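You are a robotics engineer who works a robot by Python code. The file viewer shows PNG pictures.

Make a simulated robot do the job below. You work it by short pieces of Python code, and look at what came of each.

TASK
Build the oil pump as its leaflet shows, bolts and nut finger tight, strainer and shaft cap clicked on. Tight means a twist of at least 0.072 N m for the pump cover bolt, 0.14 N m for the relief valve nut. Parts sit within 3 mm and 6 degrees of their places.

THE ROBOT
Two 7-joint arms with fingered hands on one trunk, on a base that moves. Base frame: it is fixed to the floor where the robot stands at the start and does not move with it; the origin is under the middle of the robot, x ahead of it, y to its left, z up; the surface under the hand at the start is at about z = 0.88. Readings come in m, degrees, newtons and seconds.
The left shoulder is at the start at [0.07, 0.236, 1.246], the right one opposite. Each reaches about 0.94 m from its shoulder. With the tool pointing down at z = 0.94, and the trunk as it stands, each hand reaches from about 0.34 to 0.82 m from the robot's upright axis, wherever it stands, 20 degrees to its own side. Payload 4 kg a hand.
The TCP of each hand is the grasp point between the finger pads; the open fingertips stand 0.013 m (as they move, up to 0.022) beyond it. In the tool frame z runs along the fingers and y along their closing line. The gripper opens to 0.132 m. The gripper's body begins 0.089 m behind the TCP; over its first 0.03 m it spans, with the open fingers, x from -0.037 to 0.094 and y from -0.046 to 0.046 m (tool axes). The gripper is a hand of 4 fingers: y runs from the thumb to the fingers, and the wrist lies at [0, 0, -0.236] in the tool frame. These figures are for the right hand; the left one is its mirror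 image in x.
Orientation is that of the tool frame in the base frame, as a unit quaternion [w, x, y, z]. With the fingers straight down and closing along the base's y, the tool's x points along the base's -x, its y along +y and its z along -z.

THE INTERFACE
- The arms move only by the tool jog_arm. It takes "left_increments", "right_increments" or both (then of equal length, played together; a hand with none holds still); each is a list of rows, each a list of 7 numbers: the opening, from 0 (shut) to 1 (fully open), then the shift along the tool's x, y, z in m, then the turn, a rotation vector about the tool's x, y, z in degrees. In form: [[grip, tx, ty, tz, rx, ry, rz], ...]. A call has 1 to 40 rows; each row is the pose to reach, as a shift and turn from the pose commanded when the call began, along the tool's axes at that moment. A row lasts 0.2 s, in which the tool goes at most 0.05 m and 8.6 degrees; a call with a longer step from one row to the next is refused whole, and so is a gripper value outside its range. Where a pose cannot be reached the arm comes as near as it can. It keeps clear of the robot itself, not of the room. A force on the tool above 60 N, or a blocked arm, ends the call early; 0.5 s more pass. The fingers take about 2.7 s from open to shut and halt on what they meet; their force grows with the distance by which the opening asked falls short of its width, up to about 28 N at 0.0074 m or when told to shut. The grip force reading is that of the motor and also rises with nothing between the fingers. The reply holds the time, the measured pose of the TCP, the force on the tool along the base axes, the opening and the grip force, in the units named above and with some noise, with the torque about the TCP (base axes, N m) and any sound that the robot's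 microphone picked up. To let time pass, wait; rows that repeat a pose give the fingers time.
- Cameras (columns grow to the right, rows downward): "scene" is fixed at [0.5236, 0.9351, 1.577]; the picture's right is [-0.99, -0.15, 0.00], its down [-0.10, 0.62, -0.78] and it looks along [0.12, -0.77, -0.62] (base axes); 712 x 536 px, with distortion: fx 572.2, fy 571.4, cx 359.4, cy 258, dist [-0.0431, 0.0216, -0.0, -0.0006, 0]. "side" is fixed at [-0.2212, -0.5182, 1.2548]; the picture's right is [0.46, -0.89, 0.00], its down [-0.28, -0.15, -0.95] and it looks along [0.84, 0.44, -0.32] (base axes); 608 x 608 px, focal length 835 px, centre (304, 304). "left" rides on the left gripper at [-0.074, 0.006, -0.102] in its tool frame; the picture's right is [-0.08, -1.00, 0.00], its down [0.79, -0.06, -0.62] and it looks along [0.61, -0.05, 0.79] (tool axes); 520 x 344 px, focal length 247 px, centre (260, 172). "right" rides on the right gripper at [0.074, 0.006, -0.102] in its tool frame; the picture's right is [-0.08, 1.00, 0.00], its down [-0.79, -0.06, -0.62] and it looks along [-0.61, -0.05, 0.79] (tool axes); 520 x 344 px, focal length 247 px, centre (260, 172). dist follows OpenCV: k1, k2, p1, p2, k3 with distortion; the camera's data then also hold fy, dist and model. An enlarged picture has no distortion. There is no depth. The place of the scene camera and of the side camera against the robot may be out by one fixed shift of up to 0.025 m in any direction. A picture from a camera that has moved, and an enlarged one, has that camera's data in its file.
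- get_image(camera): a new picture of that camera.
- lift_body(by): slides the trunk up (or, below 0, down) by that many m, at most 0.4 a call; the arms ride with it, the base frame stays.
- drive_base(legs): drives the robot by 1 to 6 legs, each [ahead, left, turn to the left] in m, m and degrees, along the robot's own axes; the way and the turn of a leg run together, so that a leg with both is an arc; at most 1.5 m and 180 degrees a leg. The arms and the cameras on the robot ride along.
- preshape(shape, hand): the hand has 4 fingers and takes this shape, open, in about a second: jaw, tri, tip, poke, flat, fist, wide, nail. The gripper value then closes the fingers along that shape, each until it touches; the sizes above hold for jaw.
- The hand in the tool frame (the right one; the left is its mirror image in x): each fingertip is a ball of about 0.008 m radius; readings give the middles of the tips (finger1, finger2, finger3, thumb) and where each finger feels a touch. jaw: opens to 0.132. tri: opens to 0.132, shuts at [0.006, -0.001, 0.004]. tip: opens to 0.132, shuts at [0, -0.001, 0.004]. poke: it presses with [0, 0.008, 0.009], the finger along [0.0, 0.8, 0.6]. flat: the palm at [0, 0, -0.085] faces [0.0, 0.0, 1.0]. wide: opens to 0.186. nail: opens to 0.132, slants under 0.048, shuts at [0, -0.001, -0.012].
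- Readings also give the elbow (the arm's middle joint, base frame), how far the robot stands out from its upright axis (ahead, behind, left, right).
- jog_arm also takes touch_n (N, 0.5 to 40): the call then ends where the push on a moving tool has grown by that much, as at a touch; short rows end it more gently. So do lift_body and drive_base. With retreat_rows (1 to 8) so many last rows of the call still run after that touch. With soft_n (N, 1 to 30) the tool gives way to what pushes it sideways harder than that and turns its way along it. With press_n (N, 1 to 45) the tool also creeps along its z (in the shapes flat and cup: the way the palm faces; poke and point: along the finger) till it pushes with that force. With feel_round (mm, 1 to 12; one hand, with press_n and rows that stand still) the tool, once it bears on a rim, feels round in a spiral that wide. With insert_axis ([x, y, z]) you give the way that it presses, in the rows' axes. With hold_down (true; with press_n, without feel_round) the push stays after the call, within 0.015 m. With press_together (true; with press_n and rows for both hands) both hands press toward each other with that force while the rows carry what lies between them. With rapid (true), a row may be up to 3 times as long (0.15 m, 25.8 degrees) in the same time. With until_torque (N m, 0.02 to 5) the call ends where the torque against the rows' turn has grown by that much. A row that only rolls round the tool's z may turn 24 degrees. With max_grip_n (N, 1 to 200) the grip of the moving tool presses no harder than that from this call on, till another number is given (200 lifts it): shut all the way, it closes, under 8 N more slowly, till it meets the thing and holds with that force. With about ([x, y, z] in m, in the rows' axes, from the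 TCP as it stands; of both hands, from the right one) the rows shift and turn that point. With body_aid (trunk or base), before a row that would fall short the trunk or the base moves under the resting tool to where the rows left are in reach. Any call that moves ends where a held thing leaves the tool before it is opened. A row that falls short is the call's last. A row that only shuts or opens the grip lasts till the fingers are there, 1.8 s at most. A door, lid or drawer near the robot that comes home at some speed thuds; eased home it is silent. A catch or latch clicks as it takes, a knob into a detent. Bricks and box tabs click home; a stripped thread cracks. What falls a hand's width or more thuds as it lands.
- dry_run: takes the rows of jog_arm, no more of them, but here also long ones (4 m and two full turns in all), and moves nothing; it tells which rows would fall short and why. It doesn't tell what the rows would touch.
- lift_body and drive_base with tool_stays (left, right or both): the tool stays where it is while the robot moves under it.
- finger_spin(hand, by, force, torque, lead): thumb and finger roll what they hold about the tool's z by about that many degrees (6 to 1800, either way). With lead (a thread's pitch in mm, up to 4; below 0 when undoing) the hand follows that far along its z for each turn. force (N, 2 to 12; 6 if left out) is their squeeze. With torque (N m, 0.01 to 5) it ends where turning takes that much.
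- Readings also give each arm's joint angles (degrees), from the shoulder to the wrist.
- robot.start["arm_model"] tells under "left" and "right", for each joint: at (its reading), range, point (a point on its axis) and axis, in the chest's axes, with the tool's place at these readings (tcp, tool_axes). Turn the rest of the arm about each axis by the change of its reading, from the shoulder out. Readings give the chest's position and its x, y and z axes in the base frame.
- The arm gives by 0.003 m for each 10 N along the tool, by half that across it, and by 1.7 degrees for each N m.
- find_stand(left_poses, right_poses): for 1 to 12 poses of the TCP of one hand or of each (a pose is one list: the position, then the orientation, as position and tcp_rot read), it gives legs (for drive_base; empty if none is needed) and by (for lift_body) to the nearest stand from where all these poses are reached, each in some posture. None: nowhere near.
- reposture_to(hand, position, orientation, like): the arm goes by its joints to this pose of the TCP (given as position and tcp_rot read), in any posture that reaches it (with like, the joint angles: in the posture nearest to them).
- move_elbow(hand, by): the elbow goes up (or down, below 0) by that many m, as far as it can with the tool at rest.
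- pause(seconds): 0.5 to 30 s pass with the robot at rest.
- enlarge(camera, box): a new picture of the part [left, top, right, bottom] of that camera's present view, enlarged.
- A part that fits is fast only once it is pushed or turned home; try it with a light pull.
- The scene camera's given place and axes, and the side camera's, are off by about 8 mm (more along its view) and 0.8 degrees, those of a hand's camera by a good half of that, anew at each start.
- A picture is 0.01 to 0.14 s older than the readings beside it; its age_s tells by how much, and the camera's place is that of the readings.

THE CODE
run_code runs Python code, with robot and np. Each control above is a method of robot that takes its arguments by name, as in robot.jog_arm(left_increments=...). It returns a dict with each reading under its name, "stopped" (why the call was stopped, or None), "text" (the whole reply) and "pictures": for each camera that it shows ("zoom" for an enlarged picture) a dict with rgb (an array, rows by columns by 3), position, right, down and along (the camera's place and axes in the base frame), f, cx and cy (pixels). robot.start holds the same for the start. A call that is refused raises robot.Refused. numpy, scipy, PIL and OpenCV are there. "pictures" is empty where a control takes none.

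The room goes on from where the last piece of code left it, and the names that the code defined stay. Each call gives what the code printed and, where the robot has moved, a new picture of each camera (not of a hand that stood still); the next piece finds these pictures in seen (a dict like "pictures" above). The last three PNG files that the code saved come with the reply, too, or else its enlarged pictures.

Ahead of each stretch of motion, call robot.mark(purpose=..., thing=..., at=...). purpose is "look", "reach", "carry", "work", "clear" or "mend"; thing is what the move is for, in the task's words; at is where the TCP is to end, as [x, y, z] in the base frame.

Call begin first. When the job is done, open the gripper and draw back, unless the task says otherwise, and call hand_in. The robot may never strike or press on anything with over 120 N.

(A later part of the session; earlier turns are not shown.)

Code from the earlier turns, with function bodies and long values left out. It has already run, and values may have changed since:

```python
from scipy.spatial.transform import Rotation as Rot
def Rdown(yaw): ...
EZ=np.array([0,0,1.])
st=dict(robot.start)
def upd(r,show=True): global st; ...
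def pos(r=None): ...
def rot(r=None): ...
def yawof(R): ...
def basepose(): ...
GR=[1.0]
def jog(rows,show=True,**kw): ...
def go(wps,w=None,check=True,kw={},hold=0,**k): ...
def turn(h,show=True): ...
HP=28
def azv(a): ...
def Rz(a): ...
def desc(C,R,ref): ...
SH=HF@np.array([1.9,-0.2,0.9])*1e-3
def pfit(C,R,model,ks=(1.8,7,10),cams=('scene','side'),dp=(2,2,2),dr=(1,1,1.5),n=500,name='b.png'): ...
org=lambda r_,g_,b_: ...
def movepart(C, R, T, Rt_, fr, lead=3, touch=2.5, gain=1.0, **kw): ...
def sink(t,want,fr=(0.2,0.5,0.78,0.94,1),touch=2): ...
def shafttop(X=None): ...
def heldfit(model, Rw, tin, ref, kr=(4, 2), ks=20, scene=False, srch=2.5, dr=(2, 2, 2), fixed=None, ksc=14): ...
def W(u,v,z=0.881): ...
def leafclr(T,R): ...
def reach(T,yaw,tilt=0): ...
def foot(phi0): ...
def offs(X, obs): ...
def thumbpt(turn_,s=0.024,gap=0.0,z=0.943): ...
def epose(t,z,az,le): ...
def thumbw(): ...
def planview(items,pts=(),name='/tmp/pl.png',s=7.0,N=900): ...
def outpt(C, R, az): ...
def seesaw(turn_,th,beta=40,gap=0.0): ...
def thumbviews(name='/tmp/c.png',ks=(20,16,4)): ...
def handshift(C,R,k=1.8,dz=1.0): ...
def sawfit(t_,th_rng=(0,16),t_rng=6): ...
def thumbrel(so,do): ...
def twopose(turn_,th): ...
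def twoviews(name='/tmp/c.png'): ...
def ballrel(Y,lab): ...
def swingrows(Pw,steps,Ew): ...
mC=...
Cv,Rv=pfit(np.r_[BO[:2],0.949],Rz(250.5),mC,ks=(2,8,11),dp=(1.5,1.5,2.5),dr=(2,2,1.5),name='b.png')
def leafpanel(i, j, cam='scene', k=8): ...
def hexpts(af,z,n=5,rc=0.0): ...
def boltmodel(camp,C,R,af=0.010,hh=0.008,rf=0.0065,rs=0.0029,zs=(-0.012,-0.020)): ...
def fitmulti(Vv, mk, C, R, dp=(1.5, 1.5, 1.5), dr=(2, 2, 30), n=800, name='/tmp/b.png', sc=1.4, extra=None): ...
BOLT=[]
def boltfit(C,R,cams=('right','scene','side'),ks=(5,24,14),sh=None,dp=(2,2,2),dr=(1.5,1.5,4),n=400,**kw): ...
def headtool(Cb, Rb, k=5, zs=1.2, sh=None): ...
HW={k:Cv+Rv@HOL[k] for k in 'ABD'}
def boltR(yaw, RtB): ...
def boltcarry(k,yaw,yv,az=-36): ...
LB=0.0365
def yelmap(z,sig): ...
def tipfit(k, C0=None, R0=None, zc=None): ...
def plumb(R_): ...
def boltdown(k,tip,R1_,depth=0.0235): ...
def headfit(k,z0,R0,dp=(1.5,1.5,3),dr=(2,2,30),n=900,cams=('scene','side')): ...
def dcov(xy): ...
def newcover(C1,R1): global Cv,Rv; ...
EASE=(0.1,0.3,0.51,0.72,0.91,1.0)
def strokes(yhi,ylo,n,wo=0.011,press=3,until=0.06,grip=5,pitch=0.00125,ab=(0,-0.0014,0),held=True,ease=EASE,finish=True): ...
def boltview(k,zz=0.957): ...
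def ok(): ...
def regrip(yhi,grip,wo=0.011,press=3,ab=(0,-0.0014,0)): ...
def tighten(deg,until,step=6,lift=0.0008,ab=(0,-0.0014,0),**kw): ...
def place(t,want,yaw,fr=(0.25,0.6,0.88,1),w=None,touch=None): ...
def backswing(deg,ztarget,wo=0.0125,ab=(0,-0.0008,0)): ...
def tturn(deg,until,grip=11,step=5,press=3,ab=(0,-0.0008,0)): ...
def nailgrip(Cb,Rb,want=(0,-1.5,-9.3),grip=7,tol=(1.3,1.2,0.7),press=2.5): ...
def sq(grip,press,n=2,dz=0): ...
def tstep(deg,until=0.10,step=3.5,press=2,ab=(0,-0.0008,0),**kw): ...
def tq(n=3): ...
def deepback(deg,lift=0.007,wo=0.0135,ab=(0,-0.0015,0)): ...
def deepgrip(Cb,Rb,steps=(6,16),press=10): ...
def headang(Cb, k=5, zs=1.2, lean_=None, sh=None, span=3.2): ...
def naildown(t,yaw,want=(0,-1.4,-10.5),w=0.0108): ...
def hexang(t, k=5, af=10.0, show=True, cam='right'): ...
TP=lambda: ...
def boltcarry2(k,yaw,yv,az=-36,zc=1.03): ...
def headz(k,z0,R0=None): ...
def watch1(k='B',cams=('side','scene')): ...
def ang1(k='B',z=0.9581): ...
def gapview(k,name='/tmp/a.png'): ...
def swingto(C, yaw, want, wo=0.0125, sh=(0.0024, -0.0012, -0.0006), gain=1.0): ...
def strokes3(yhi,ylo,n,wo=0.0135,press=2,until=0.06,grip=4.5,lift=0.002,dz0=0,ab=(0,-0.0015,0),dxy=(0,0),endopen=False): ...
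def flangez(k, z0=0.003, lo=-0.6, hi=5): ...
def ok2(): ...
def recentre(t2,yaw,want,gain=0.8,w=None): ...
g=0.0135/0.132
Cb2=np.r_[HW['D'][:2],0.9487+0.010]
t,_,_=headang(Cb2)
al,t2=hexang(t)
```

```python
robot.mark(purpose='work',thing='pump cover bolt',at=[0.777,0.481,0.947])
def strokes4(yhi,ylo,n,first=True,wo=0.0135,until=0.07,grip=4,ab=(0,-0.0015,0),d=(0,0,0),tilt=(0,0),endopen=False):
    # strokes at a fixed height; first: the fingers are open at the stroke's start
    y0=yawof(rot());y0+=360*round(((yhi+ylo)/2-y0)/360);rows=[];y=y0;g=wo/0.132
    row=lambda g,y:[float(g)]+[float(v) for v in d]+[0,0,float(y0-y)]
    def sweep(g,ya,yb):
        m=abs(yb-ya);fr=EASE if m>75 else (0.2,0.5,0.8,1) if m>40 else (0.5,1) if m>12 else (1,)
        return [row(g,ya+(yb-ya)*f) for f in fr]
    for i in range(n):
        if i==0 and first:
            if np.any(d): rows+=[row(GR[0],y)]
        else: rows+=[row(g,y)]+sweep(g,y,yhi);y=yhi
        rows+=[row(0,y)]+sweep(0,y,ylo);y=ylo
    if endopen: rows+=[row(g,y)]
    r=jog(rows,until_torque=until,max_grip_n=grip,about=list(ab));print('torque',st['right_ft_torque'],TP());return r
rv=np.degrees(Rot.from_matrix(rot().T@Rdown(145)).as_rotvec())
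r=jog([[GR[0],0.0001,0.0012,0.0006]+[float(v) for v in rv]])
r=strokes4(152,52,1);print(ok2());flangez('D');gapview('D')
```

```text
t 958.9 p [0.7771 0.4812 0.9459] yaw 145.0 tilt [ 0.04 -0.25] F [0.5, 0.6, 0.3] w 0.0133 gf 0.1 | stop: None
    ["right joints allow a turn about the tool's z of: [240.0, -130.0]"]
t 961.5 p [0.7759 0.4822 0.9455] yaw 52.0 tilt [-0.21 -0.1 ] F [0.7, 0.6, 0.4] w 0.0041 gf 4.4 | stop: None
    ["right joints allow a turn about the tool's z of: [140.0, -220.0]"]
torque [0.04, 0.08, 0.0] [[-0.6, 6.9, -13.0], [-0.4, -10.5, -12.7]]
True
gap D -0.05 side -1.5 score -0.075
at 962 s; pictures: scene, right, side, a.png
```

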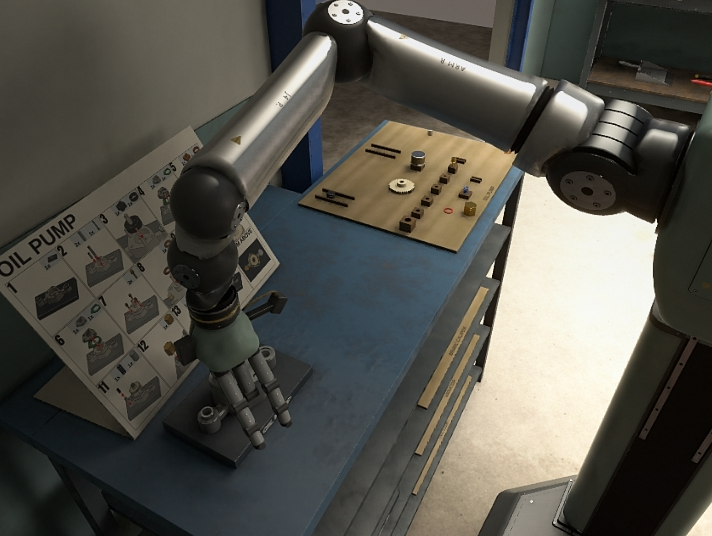

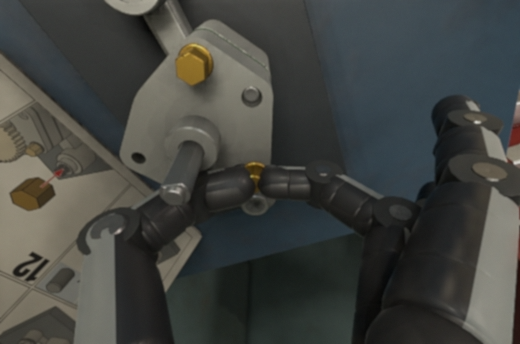

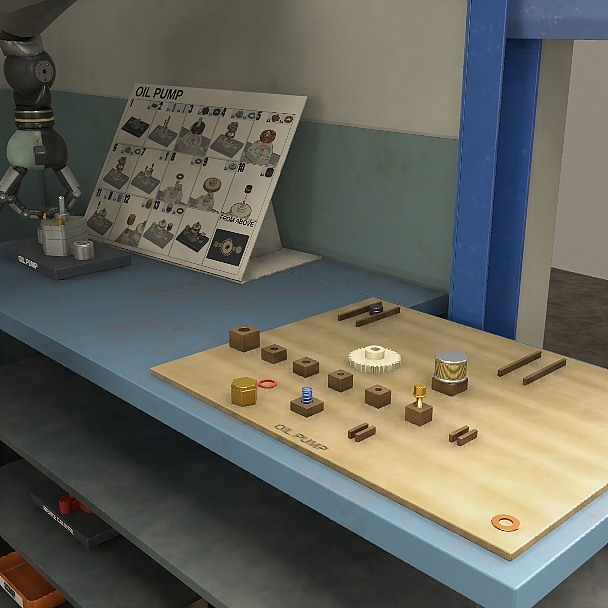

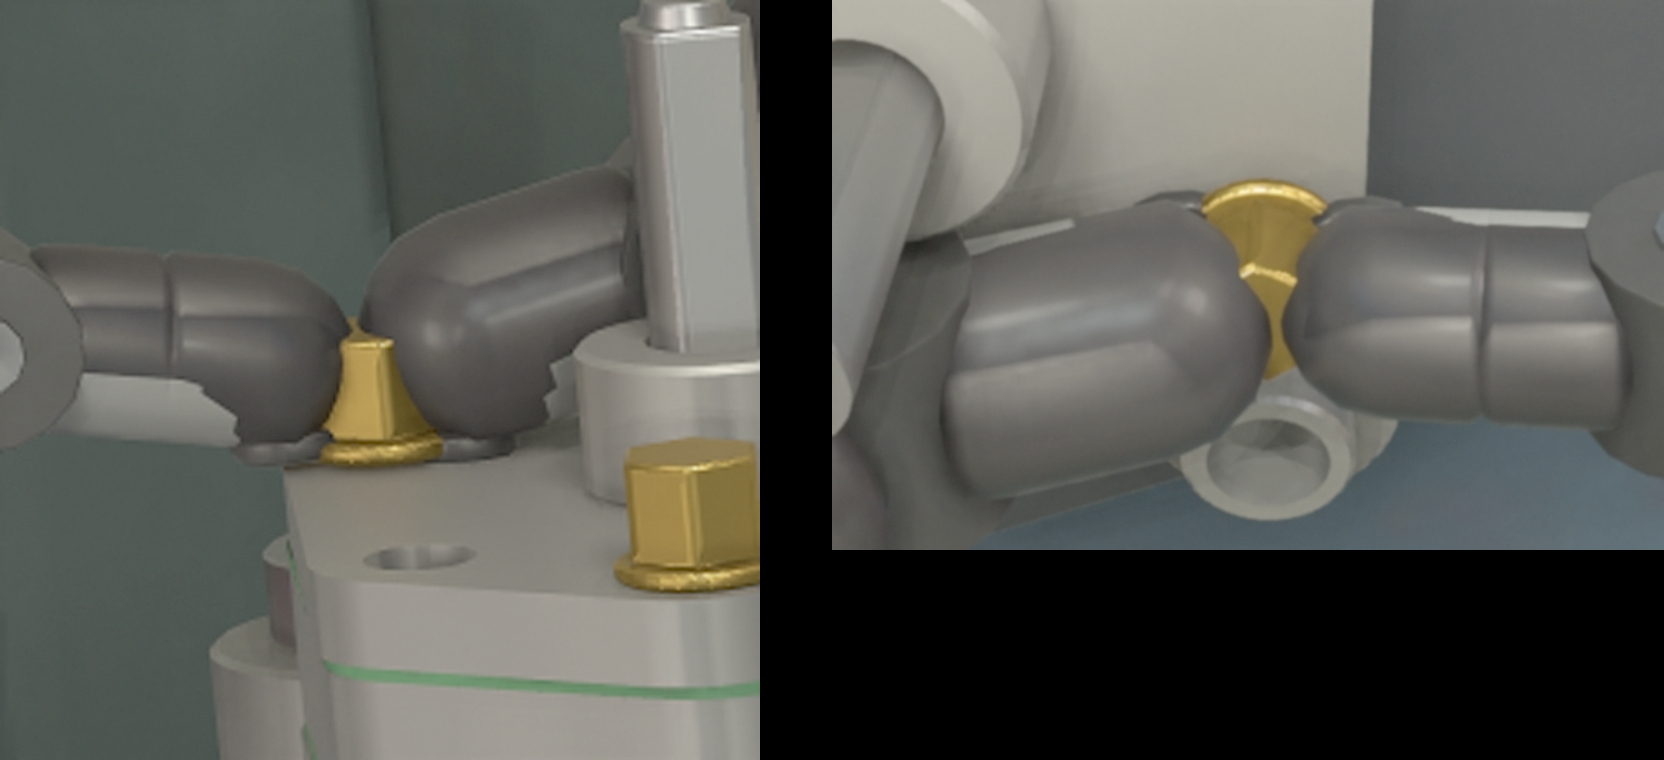

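```python
robot.mark(purpose='clear',thing='pump cover bolt',at=[0.772,0.478,1.008])
g=0.016/0.132
r=jog([[g,0,0,0,0,0,0]]+[[0.02/0.132,0,0,-z,0,0,0] for z in (0.006,0.02,0.04,0.056,0.063)])
robot.mark(purpose='reach',thing='pump cover bolt',at=[0.4937,-0.2664,0.9265])
r=upd(robot.preshape(shape='tip',hand='right'));GR[0]=min(1,st['right_grip_width']/0.132)
ang1('B');ang1('D')
b=basepose();via=np.r_[b[:2]+azv(-14)[:2]*0.655,1.008];print(via,[round(leafclr(pos()+(via-pos())*f,Rdown(52+91*f)),3) for f in np.linspace(0,1,6)])
go([via],w=0.028,yaw=143,acc=0.01)
turn(HP)
Cb3,Rb3=BOLT[2];Cq=Cb3-SH;R1=Rdown(104.7);T=Cq-R1@np.array([0,-0.0008,0.0105])
go([T+[0,0,0.03],T],w=0.024,yaw=104.7,rspan=(0,0.6),acc=0.008,rnd=0.025)
t=headtool(Cb3,Rb3,sh=SH);al,t2=hexang(t)
```

```text
t 963.9 p [0.7762 0.4818 1.0085] yaw 52.1 tilt [-0.1  -0.05] F [0.3, 0.4, -0.2] w 0.0199 gf 0.1 | stop: None
    ["right joints allow a turn about the tool's z of: [140.0, -220.0]"]
t 964.8 p [0.7763 0.4819 1.0083] yaw 52.1 tilt [-0.05 -0.15] F [0.3, 0.8, -0.2] w 0.1299 gf 0.1 | stop: None
head in tool [ 54.07 -19.17  49.48] shift [ 2.   0.1 -0.9]
aligned yaw mod60 45.1 lag -6.9 tool [ 53.67 -19.43  49.48]
head in tool [ 0.45 -2.47 49.24] shift [ 1.5 -0.4 -1. ]
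aligned yaw mod60 54.2 lag 2.1 tool [ 0.18 -2.54 49.24]
[0.7236 0.1795 1.008 ] [0.073, 0.073, 0.067, 0.063, 0.067, 0.078]
t 968.4 p [0.7238 0.1809 1.0092] yaw 142.8 tilt [ 0.22 -0.07] F [1.0, -0.7, -0.5] w 0.0275 gf 0.1 | stop: None
    ["right joints allow a turn about the tool's z of: [260.0, -90.0]"]
t 970.4 p [ 0.5026 -0.1722  1.0074] yaw 105.4 tilt [ 0.02 -0.16] F [0.3, -0.2, -0.3] w 0.0269 gf 0.0 | stop: None
t 972.5 p [ 0.4914 -0.2636  0.9395] yaw 105.1 tilt [-0.14 -0.18] F [0.5, -0.6, 1.1] w 0.0233 gf 0.1 | stop: None
    ["right joints allow a turn about the tool's z of: [280.0, -120.0]"]
head in tool [ 2.53 -1.46 12.81] shift [ 0.2 -0.7 -1. ]
aligned yaw mod60 42.7 lag -2.5 tool [ 2.51 -1.54 12.81]
at 972 s; pictures: scene, right, left, side, b.png
```

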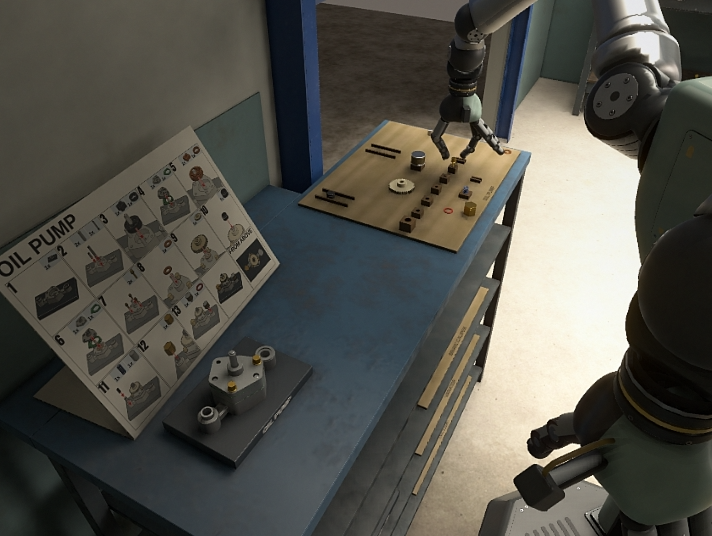

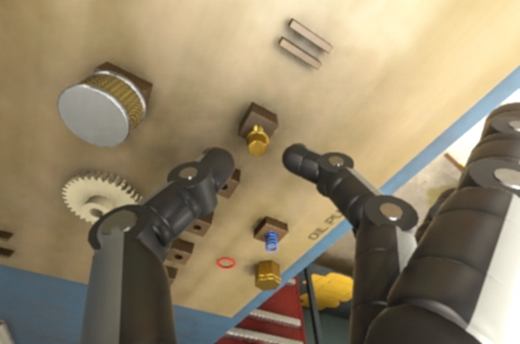

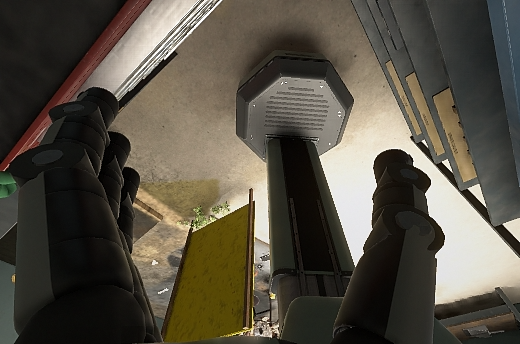

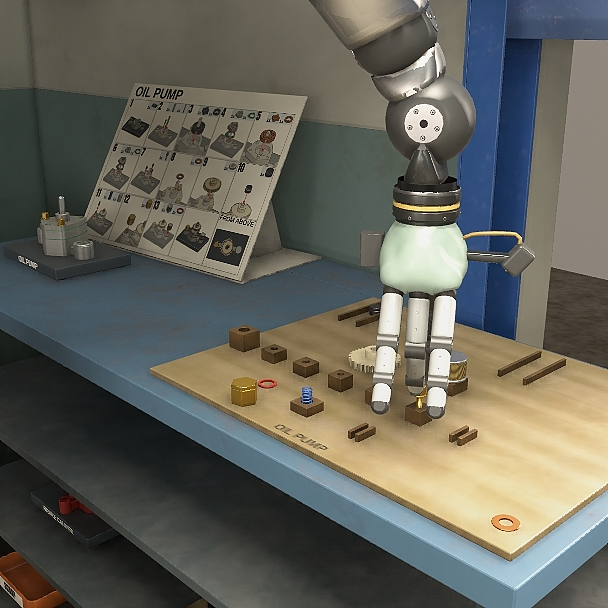

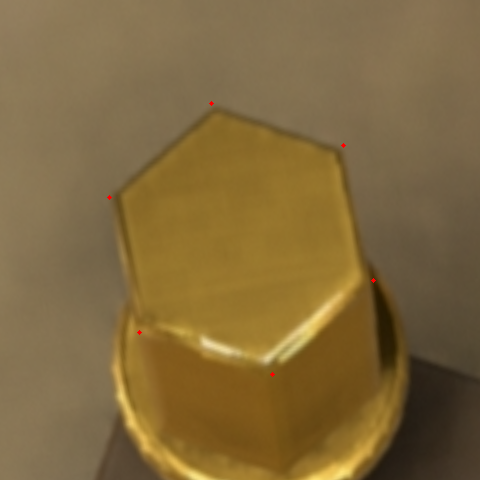

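```python
sink(t2*np.array([0.85,1,1]),(0,-1.3,0.5))
t=headtool(Cb3,Rb3,sh=SH)
if abs(t[0])<0.0013 and abs(t[1]+0.001)<0.0018 and abs(t[2]-0.0005)<0.0014:
    r=jog([[0,0,0,0,0,0,0]]*2,max_grip_n=5);print(TP(),st.get('right_touch'))
    t=headtool(Cb3,Rb3,sh=SH)
    if st['right_grip_width']>0.004:
        robot.mark(purpose='carry',thing='pump cover bolt',at=[0.814,0.437,0.977])
        r=jog([[0,0,0,-z,0,0,0] for z in (0.001,0.003,0.007,0.012,0.018,0.025,0.031,0.033)]);print(TP(),st.get('right_touch'))
        Cq=pos()+rot()@t+SH;C1,R1_=boltfit(Cq,Rb3,cams=('scene','right'));desc(C1,R1_,Cq);RtB=rot().T@R1_;tB=headtool(C1,R1_,sh=SH)
```

```text
t 974.4 p [ 0.4918 -0.2645  0.9255] yaw 105.1 tilt [-0.14 -0.18] F [-0.6, 0.0, 0.5] w 0.0233 gf 0.1 | stop: None
    ["right joints allow a turn about the tool's z of: [280.0, -120.0]"]
head in tool [ 1.51 -1.81 -1.22] shift [-0.3 -0.9 -1. ]
at 974 s; pictures: scene, right, side, b.png
```

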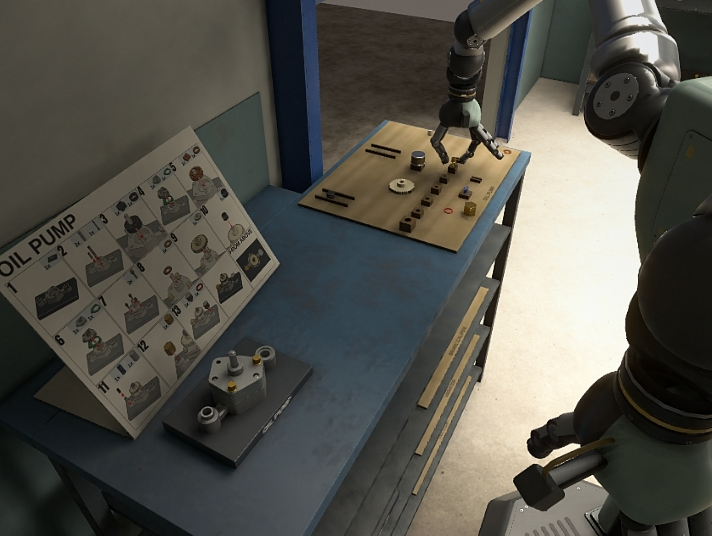

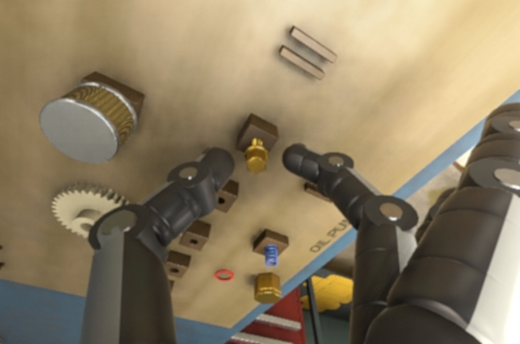

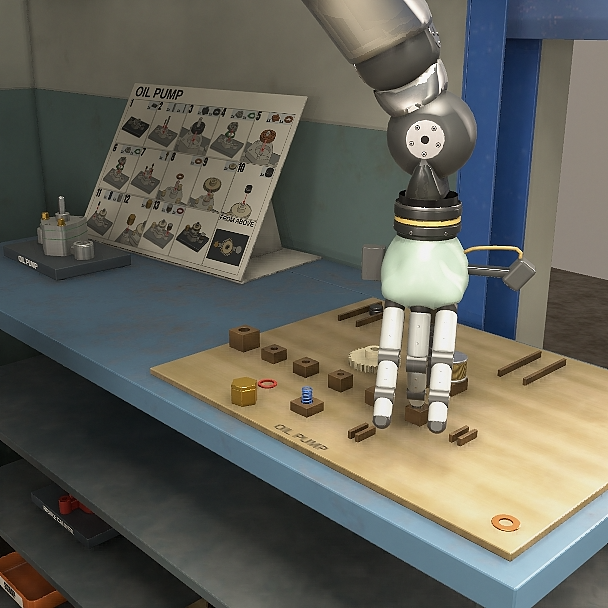

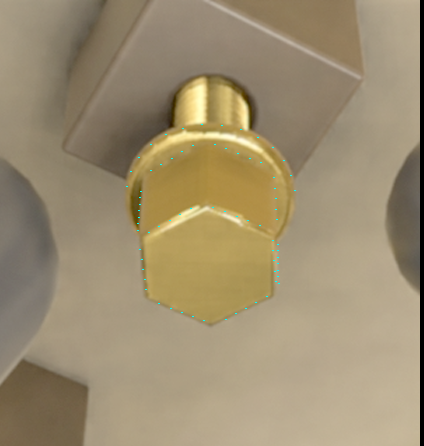

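```python
r=jog([[0.016/0.132,0.0012*f,-0.0003*f,-0.0013*f,0,0,0] for f in (0.7,1)])
t=headtool(Cb3,Rb3,sh=SH)
if abs(t[0])<0.0013 and abs(t[1]+0.001)<0.0018 and abs(t[2]-0.0003)<0.0016:
    r=jog([[0,0,0,0,0,0,0]]*2,max_grip_n=5);print(TP(),st.get('right_touch'))
    t=headtool(Cb3,Rb3,sh=SH)
    if st['right_grip_width']>0.004:
        robot.mark(purpose='carry',thing='pump cover bolt',at=[0.814,0.437,0.977])
        r=jog([[0,0,0,-z,0,0,0] for z in (0.001,0.003,0.007,0.012,0.018,0.025,0.031,0.033)]);print(TP(),st.get('right_touch'))
        Cq=pos()+rot()@t+SH;C1,R1_=boltfit(Cq,Rb3,cams=('scene','right'));desc(C1,R1_,Cq);RtB=rot().T@R1_;tB=t.copy()
```

```text
t 975.3 p [ 0.4923 -0.2667  0.9267] yaw 105.1 tilt [-0.14 -0.18] F [-0.5, -0.3, -0.7] w 0.0168 gf 0.0 | stop: None
    ["right joints allow a turn about the tool's z of: [280.0, -120.0]"]
head in tool [ 0.77 -1.87 -0.11] shift [-0.6  0.5 -1.1]
t 976.8 p [ 0.4923 -0.2666  0.9266] yaw 105.1 tilt [-0.14 -0.18] F [0.7, -0.3, -0.1] w 0.005 gf 4.8 | stop: None
    ['left_mean force: [-0.09, -0.16, 0.16]', 'right_mean force: [-0.09, -0.06, 0.25]', 'right_touch: [-, [0.0005, 0.0053, 0.0046], -, [-0.0006, -0.0053, 0.0048]]', "right joints allow a turn about the tool's z of: [280.0, -120.0]"]
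[[-0.2, 11.3, 6.5], [-0.7, -12.8, 3.9]] [None, [0.0005, 0.0053, 0.0046], None, [-0.0006, -0.0053, 0.0048]]
head in tool [ 0.45 -0.19 -0.12] shift [ 1.1  0.6 -1. ]
t 978.7 p [ 0.4931 -0.2671  0.9604] yaw 105.1 tilt [-0.14 -0.18] F [-0.3, -0.2, 0.2] w 0.0049 gf 5.2 | stop: None
    ['right_touch: [-, [0.0006, 0.0044, 0.0054], -, [-0.0006, -0.0052, 0.0036]]', "right joints allow a turn about the tool's z of: [280.0, -120.0]"]
[[-0.2, 11.3, 6.5], [-0.7, -12.8, 3.9]] [None, [0.0006, 0.0044, 0.0054], None, [-0.0006, -0.0052, 0.0036]]
at [-1.96  1.59 -0.09] lean 1.6 toward -95 turn 13.1
at 979 s; pictures: scene, right, side, b.png
```

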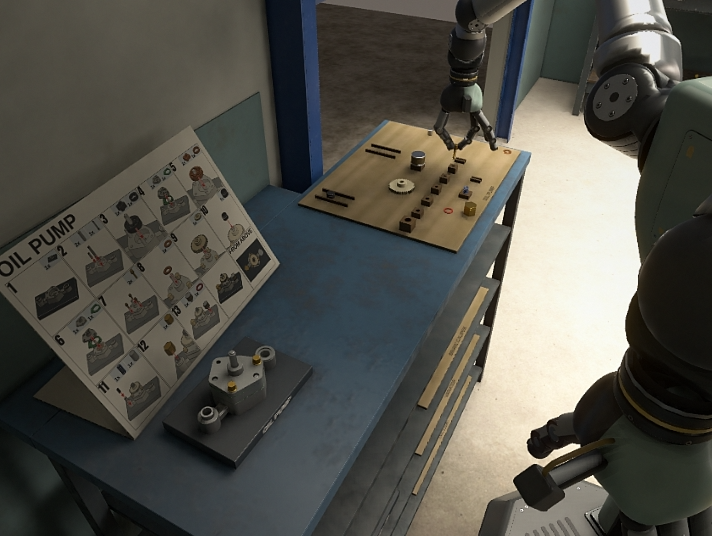

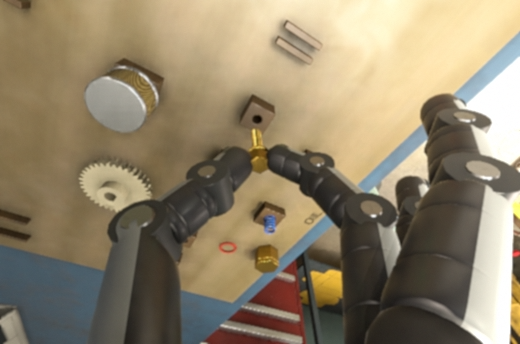

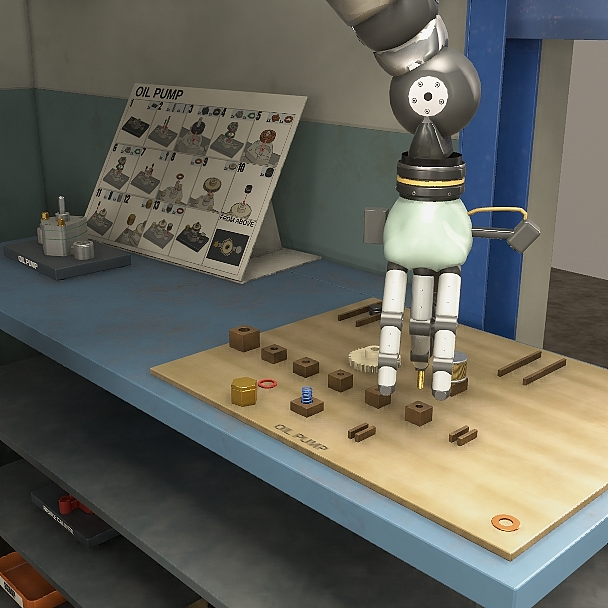

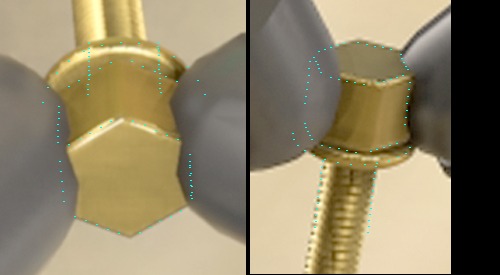

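```python
R0=Rot.from_rotvec(np.radians(5)*np.cross(-EZ,azv(15))).as_matrix()@Rb3
C1,R1_,tip=tipfit('A',C0=pos()+rot()@tB+SH,R0=R0,zc=0.8);RtB=rot().T@R1_;print(RtB.round(3),(rot().T@(C1-SH-pos())*1e3).round(1))
import shutil;shutil.copy('/tmp/b.png','/tmp/a.png')
C2,R2=pfit(Cv,Rv,mC)[:2];desc(C2,R2,Cv);newcover(C2,R2);print(HW)
```

```text
at [ -82.48 -769.34   10.23] lean 3.4 toward -157 turn 15.3
tip minus hole [-320.32 -702.89  -26.21]
[[-0.002 -1.     0.011]
 [-0.998  0.003  0.063]
 [-0.063 -0.011 -0.998]] [-1.9  1.5  0.6]
at [ 0.09  0.54 -0.02] lean 0.2 toward -143 turn 248.5
{'A': array([0.8149, 0.4367, 0.9487]), 'B': array([0.76  , 0.4284, 0.9486]), 'D': array([0.7802, 0.4801, 0.9487])}
at 979 s; pictures: b.png, a.png, b.png
```

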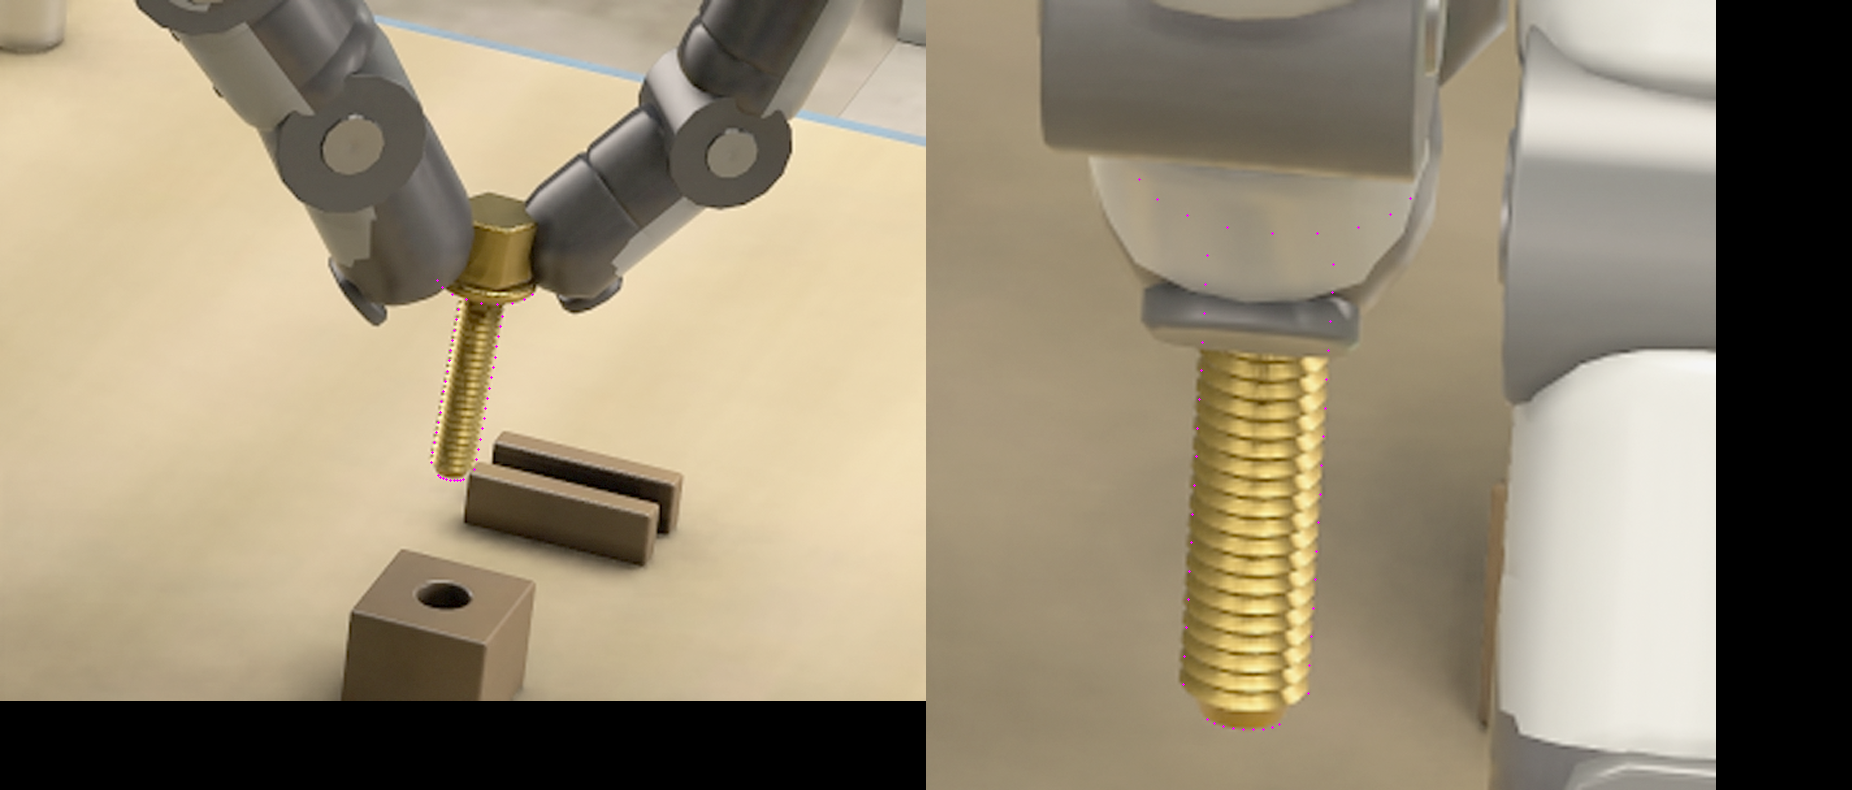

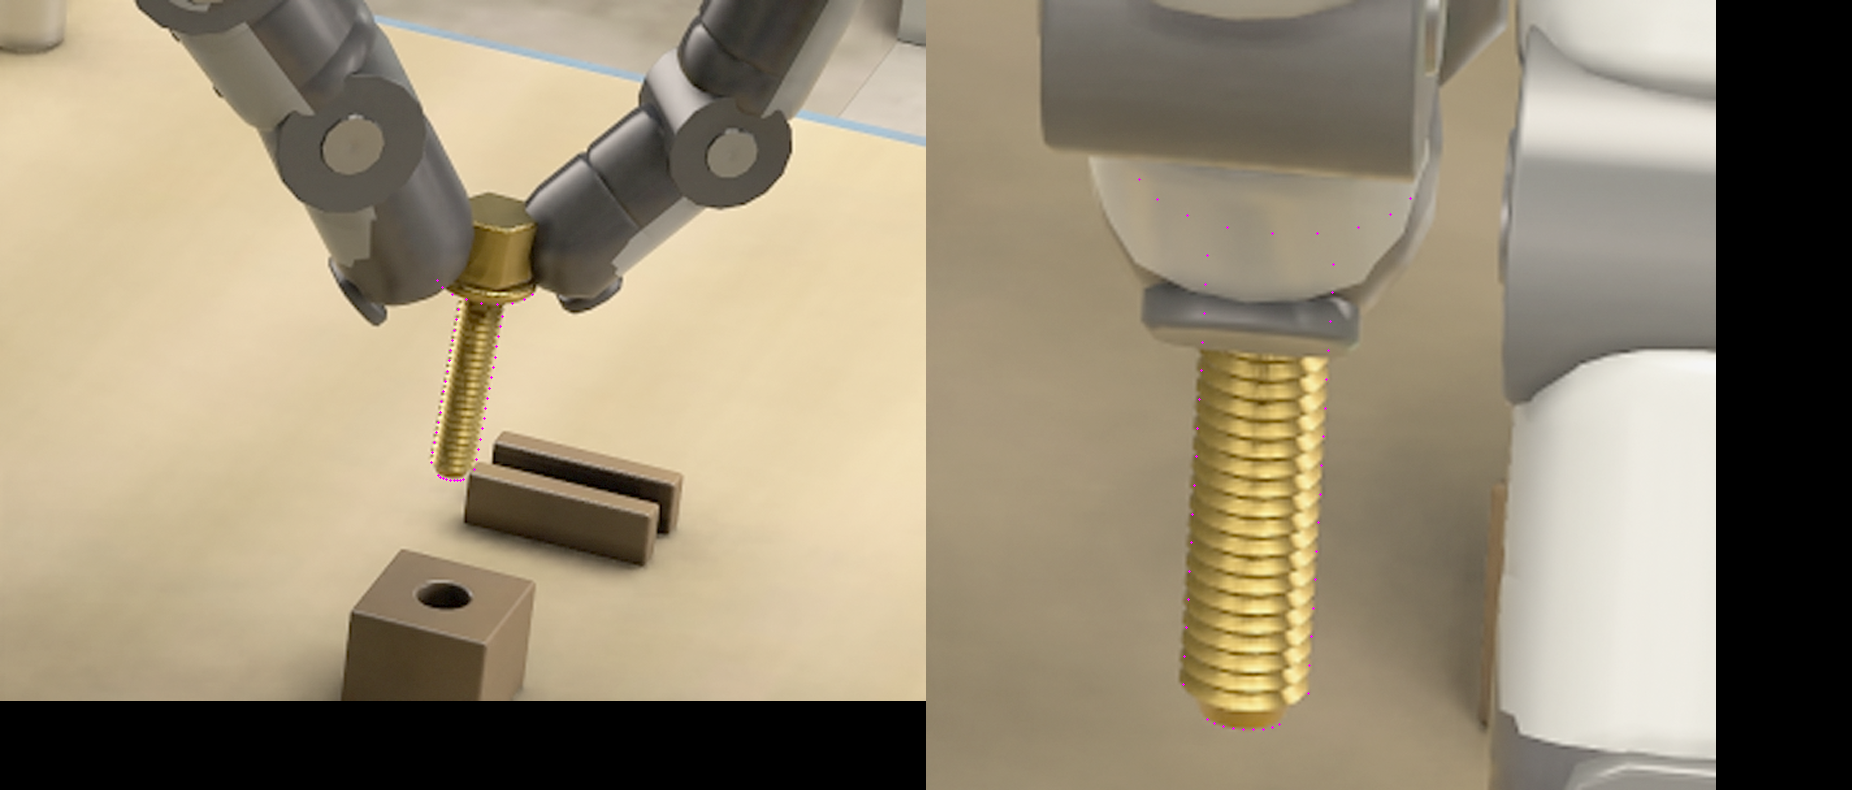

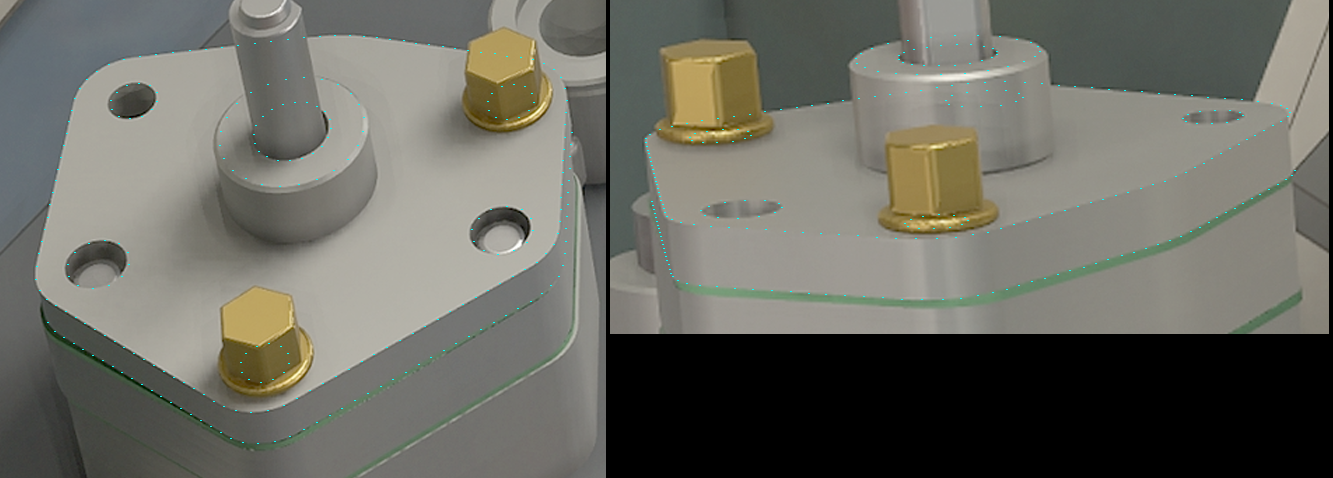

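```python
tB=np.array([0.0003,-0.0003,0.0])
T,Rp=boltcarry2('A',144,103,az=-38)
print(T,leafclr(T,Rp),pos(),[round(leafclr(pos()+(np.r_[T[:2],1.03]-pos())*f,Rdown(142)),3) for f in (0,.5,1)])
go([np.r_[T[:2],1.03],T],R1=Rp,yaw=144,rspan=(0,0.7),acc=0.007,rnd=0.025)
C1,R1_,tip=tipfit('A')
```

```text
t 981.3 p [ 0.6106 -0.0785  1.0313] yaw 102.9 tilt [0.38 0.29] F [-0.2, -1.6, -0.1] w 0.0049 gf 4.7 | stop: None
    ['right_touch: [-, [0.0004, 0.0054, 0.0051], -, [0.0001, -0.0051, 0.0035]]', "right joints allow a turn about the tool's z of: [240.0, -110.0]"]
t 983.6 p [0.7526 0.3053 1.0306] yaw 138.6 tilt [0.12 0.32] F [0.7, 0.6, -0.3] w 0.0046 gf 5.5 | stop: None
    ['right_touch: [-, [0.0, 0.0048, 0.0051], -, [-0.0001, -0.0046, 0.004]]']
[0.8133 0.4364 0.9908] 0.046480847002018 [0.7526 0.3053 1.0306] [0.09, 0.078, 0.066]
t 986.8 p [0.8144 0.4384 0.9921] yaw 144.1 tilt [-1.49 -3.13] F [-0.6, -0.4, 0.6] w 0.0046 gf 5.0 | stop: None
    ['right_touch: [-, [-0.0001, 0.0051, 0.0048], -, [-0.0007, -0.0054, 0.0034]]', "right joints allow a turn about the tool's z of: [240.0, -120.0]"]
at [ 1.25  1.12 41.7 ] lean 0.5 toward 172 turn 54.3
tip minus hole [1.89 0.62 5.2 ]
at 987 s; pictures: scene, right, left, side, b.png
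```

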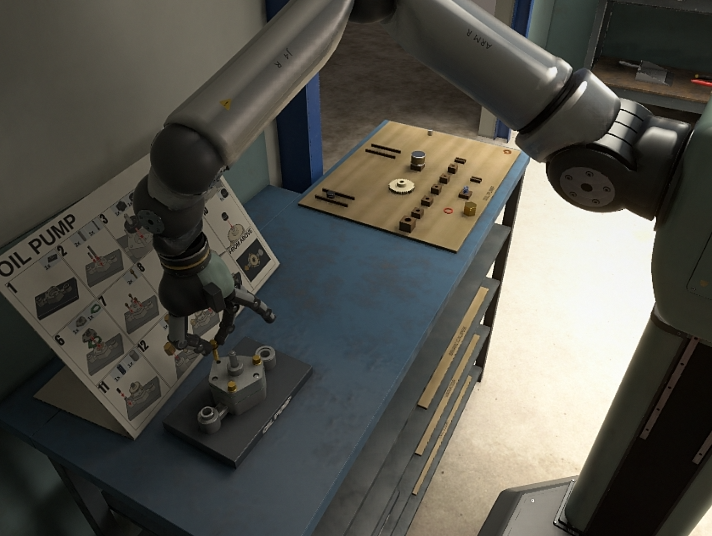

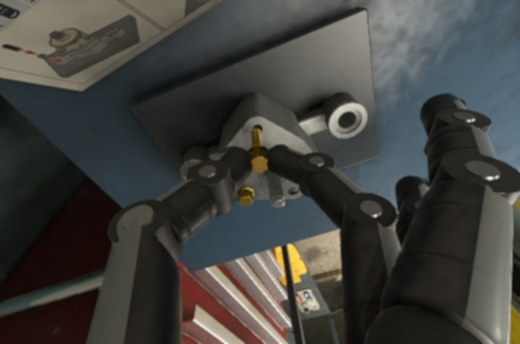

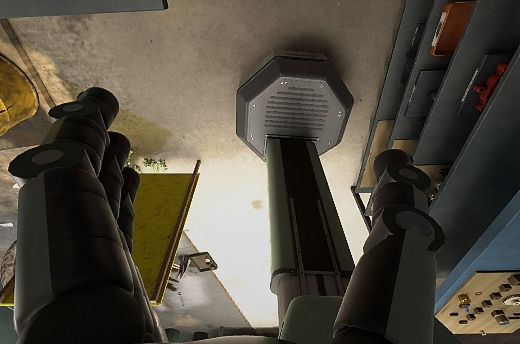

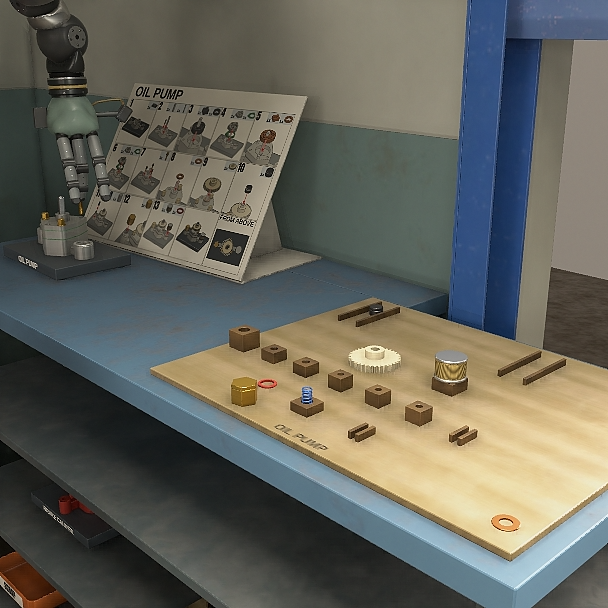

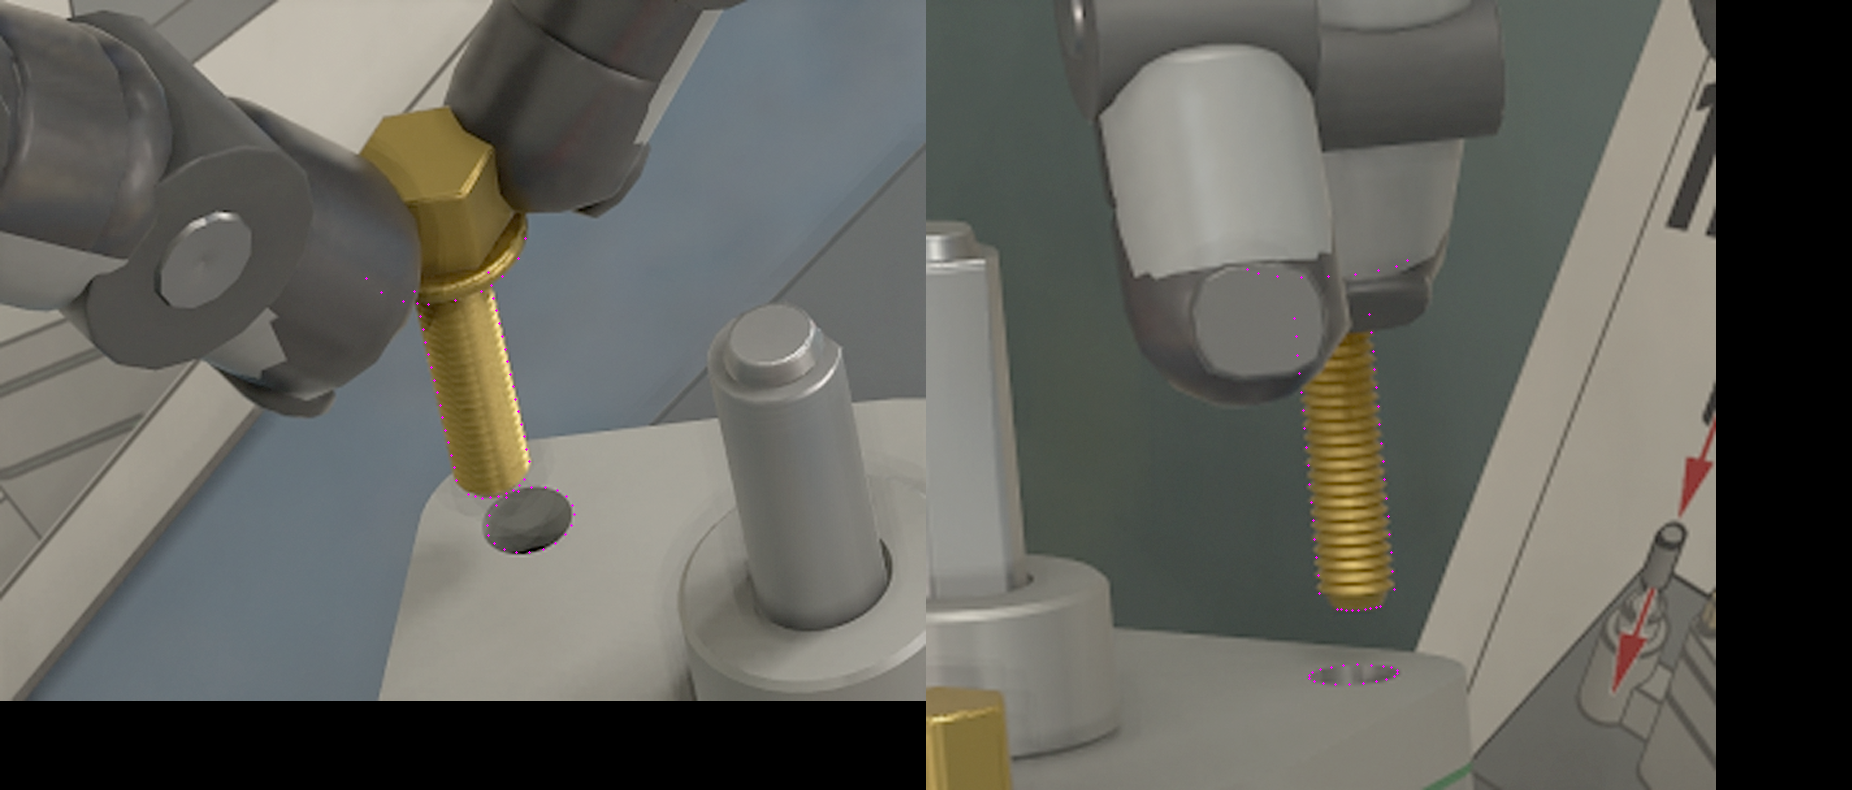

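```python
print(basepose())
movepart(tip,R1_,HW['A']+[0,0,0.0015],plumb(R1_),(0.1,0.4,0.75,1),gain=1.0)
C1,R1_,tip=tipfit('A',C0=HW['A']+[0,0,LB+0.002],R0=plumb(R1_))
```

```text
[ 0.0845  0.334  64.4   ]
t 987.9 p [0.8117 0.4352 0.9891] yaw 143.8 tilt [-2.01 -3.2 ] F [0.5, 0.1, 0.1] w 0.0046 gf 5.3 | stop: None
    ['right_touch: [-, [0.0002, 0.0049, 0.0053], -, [0.0002, -0.0054, 0.0044]]', "right joints allow a turn about the tool's z of: [240.0, -120.0]"]
[None, [0.0002, 0.0049, 0.0053], None, [0.0002, -0.0054, 0.0044]]
at [-0.66 -1.46 37.74] lean 0.2 toward 86 turn 54.3
tip minus hole [-1.1  -1.31  1.24]
at 988 s; pictures: scene, right, side, b.png
```

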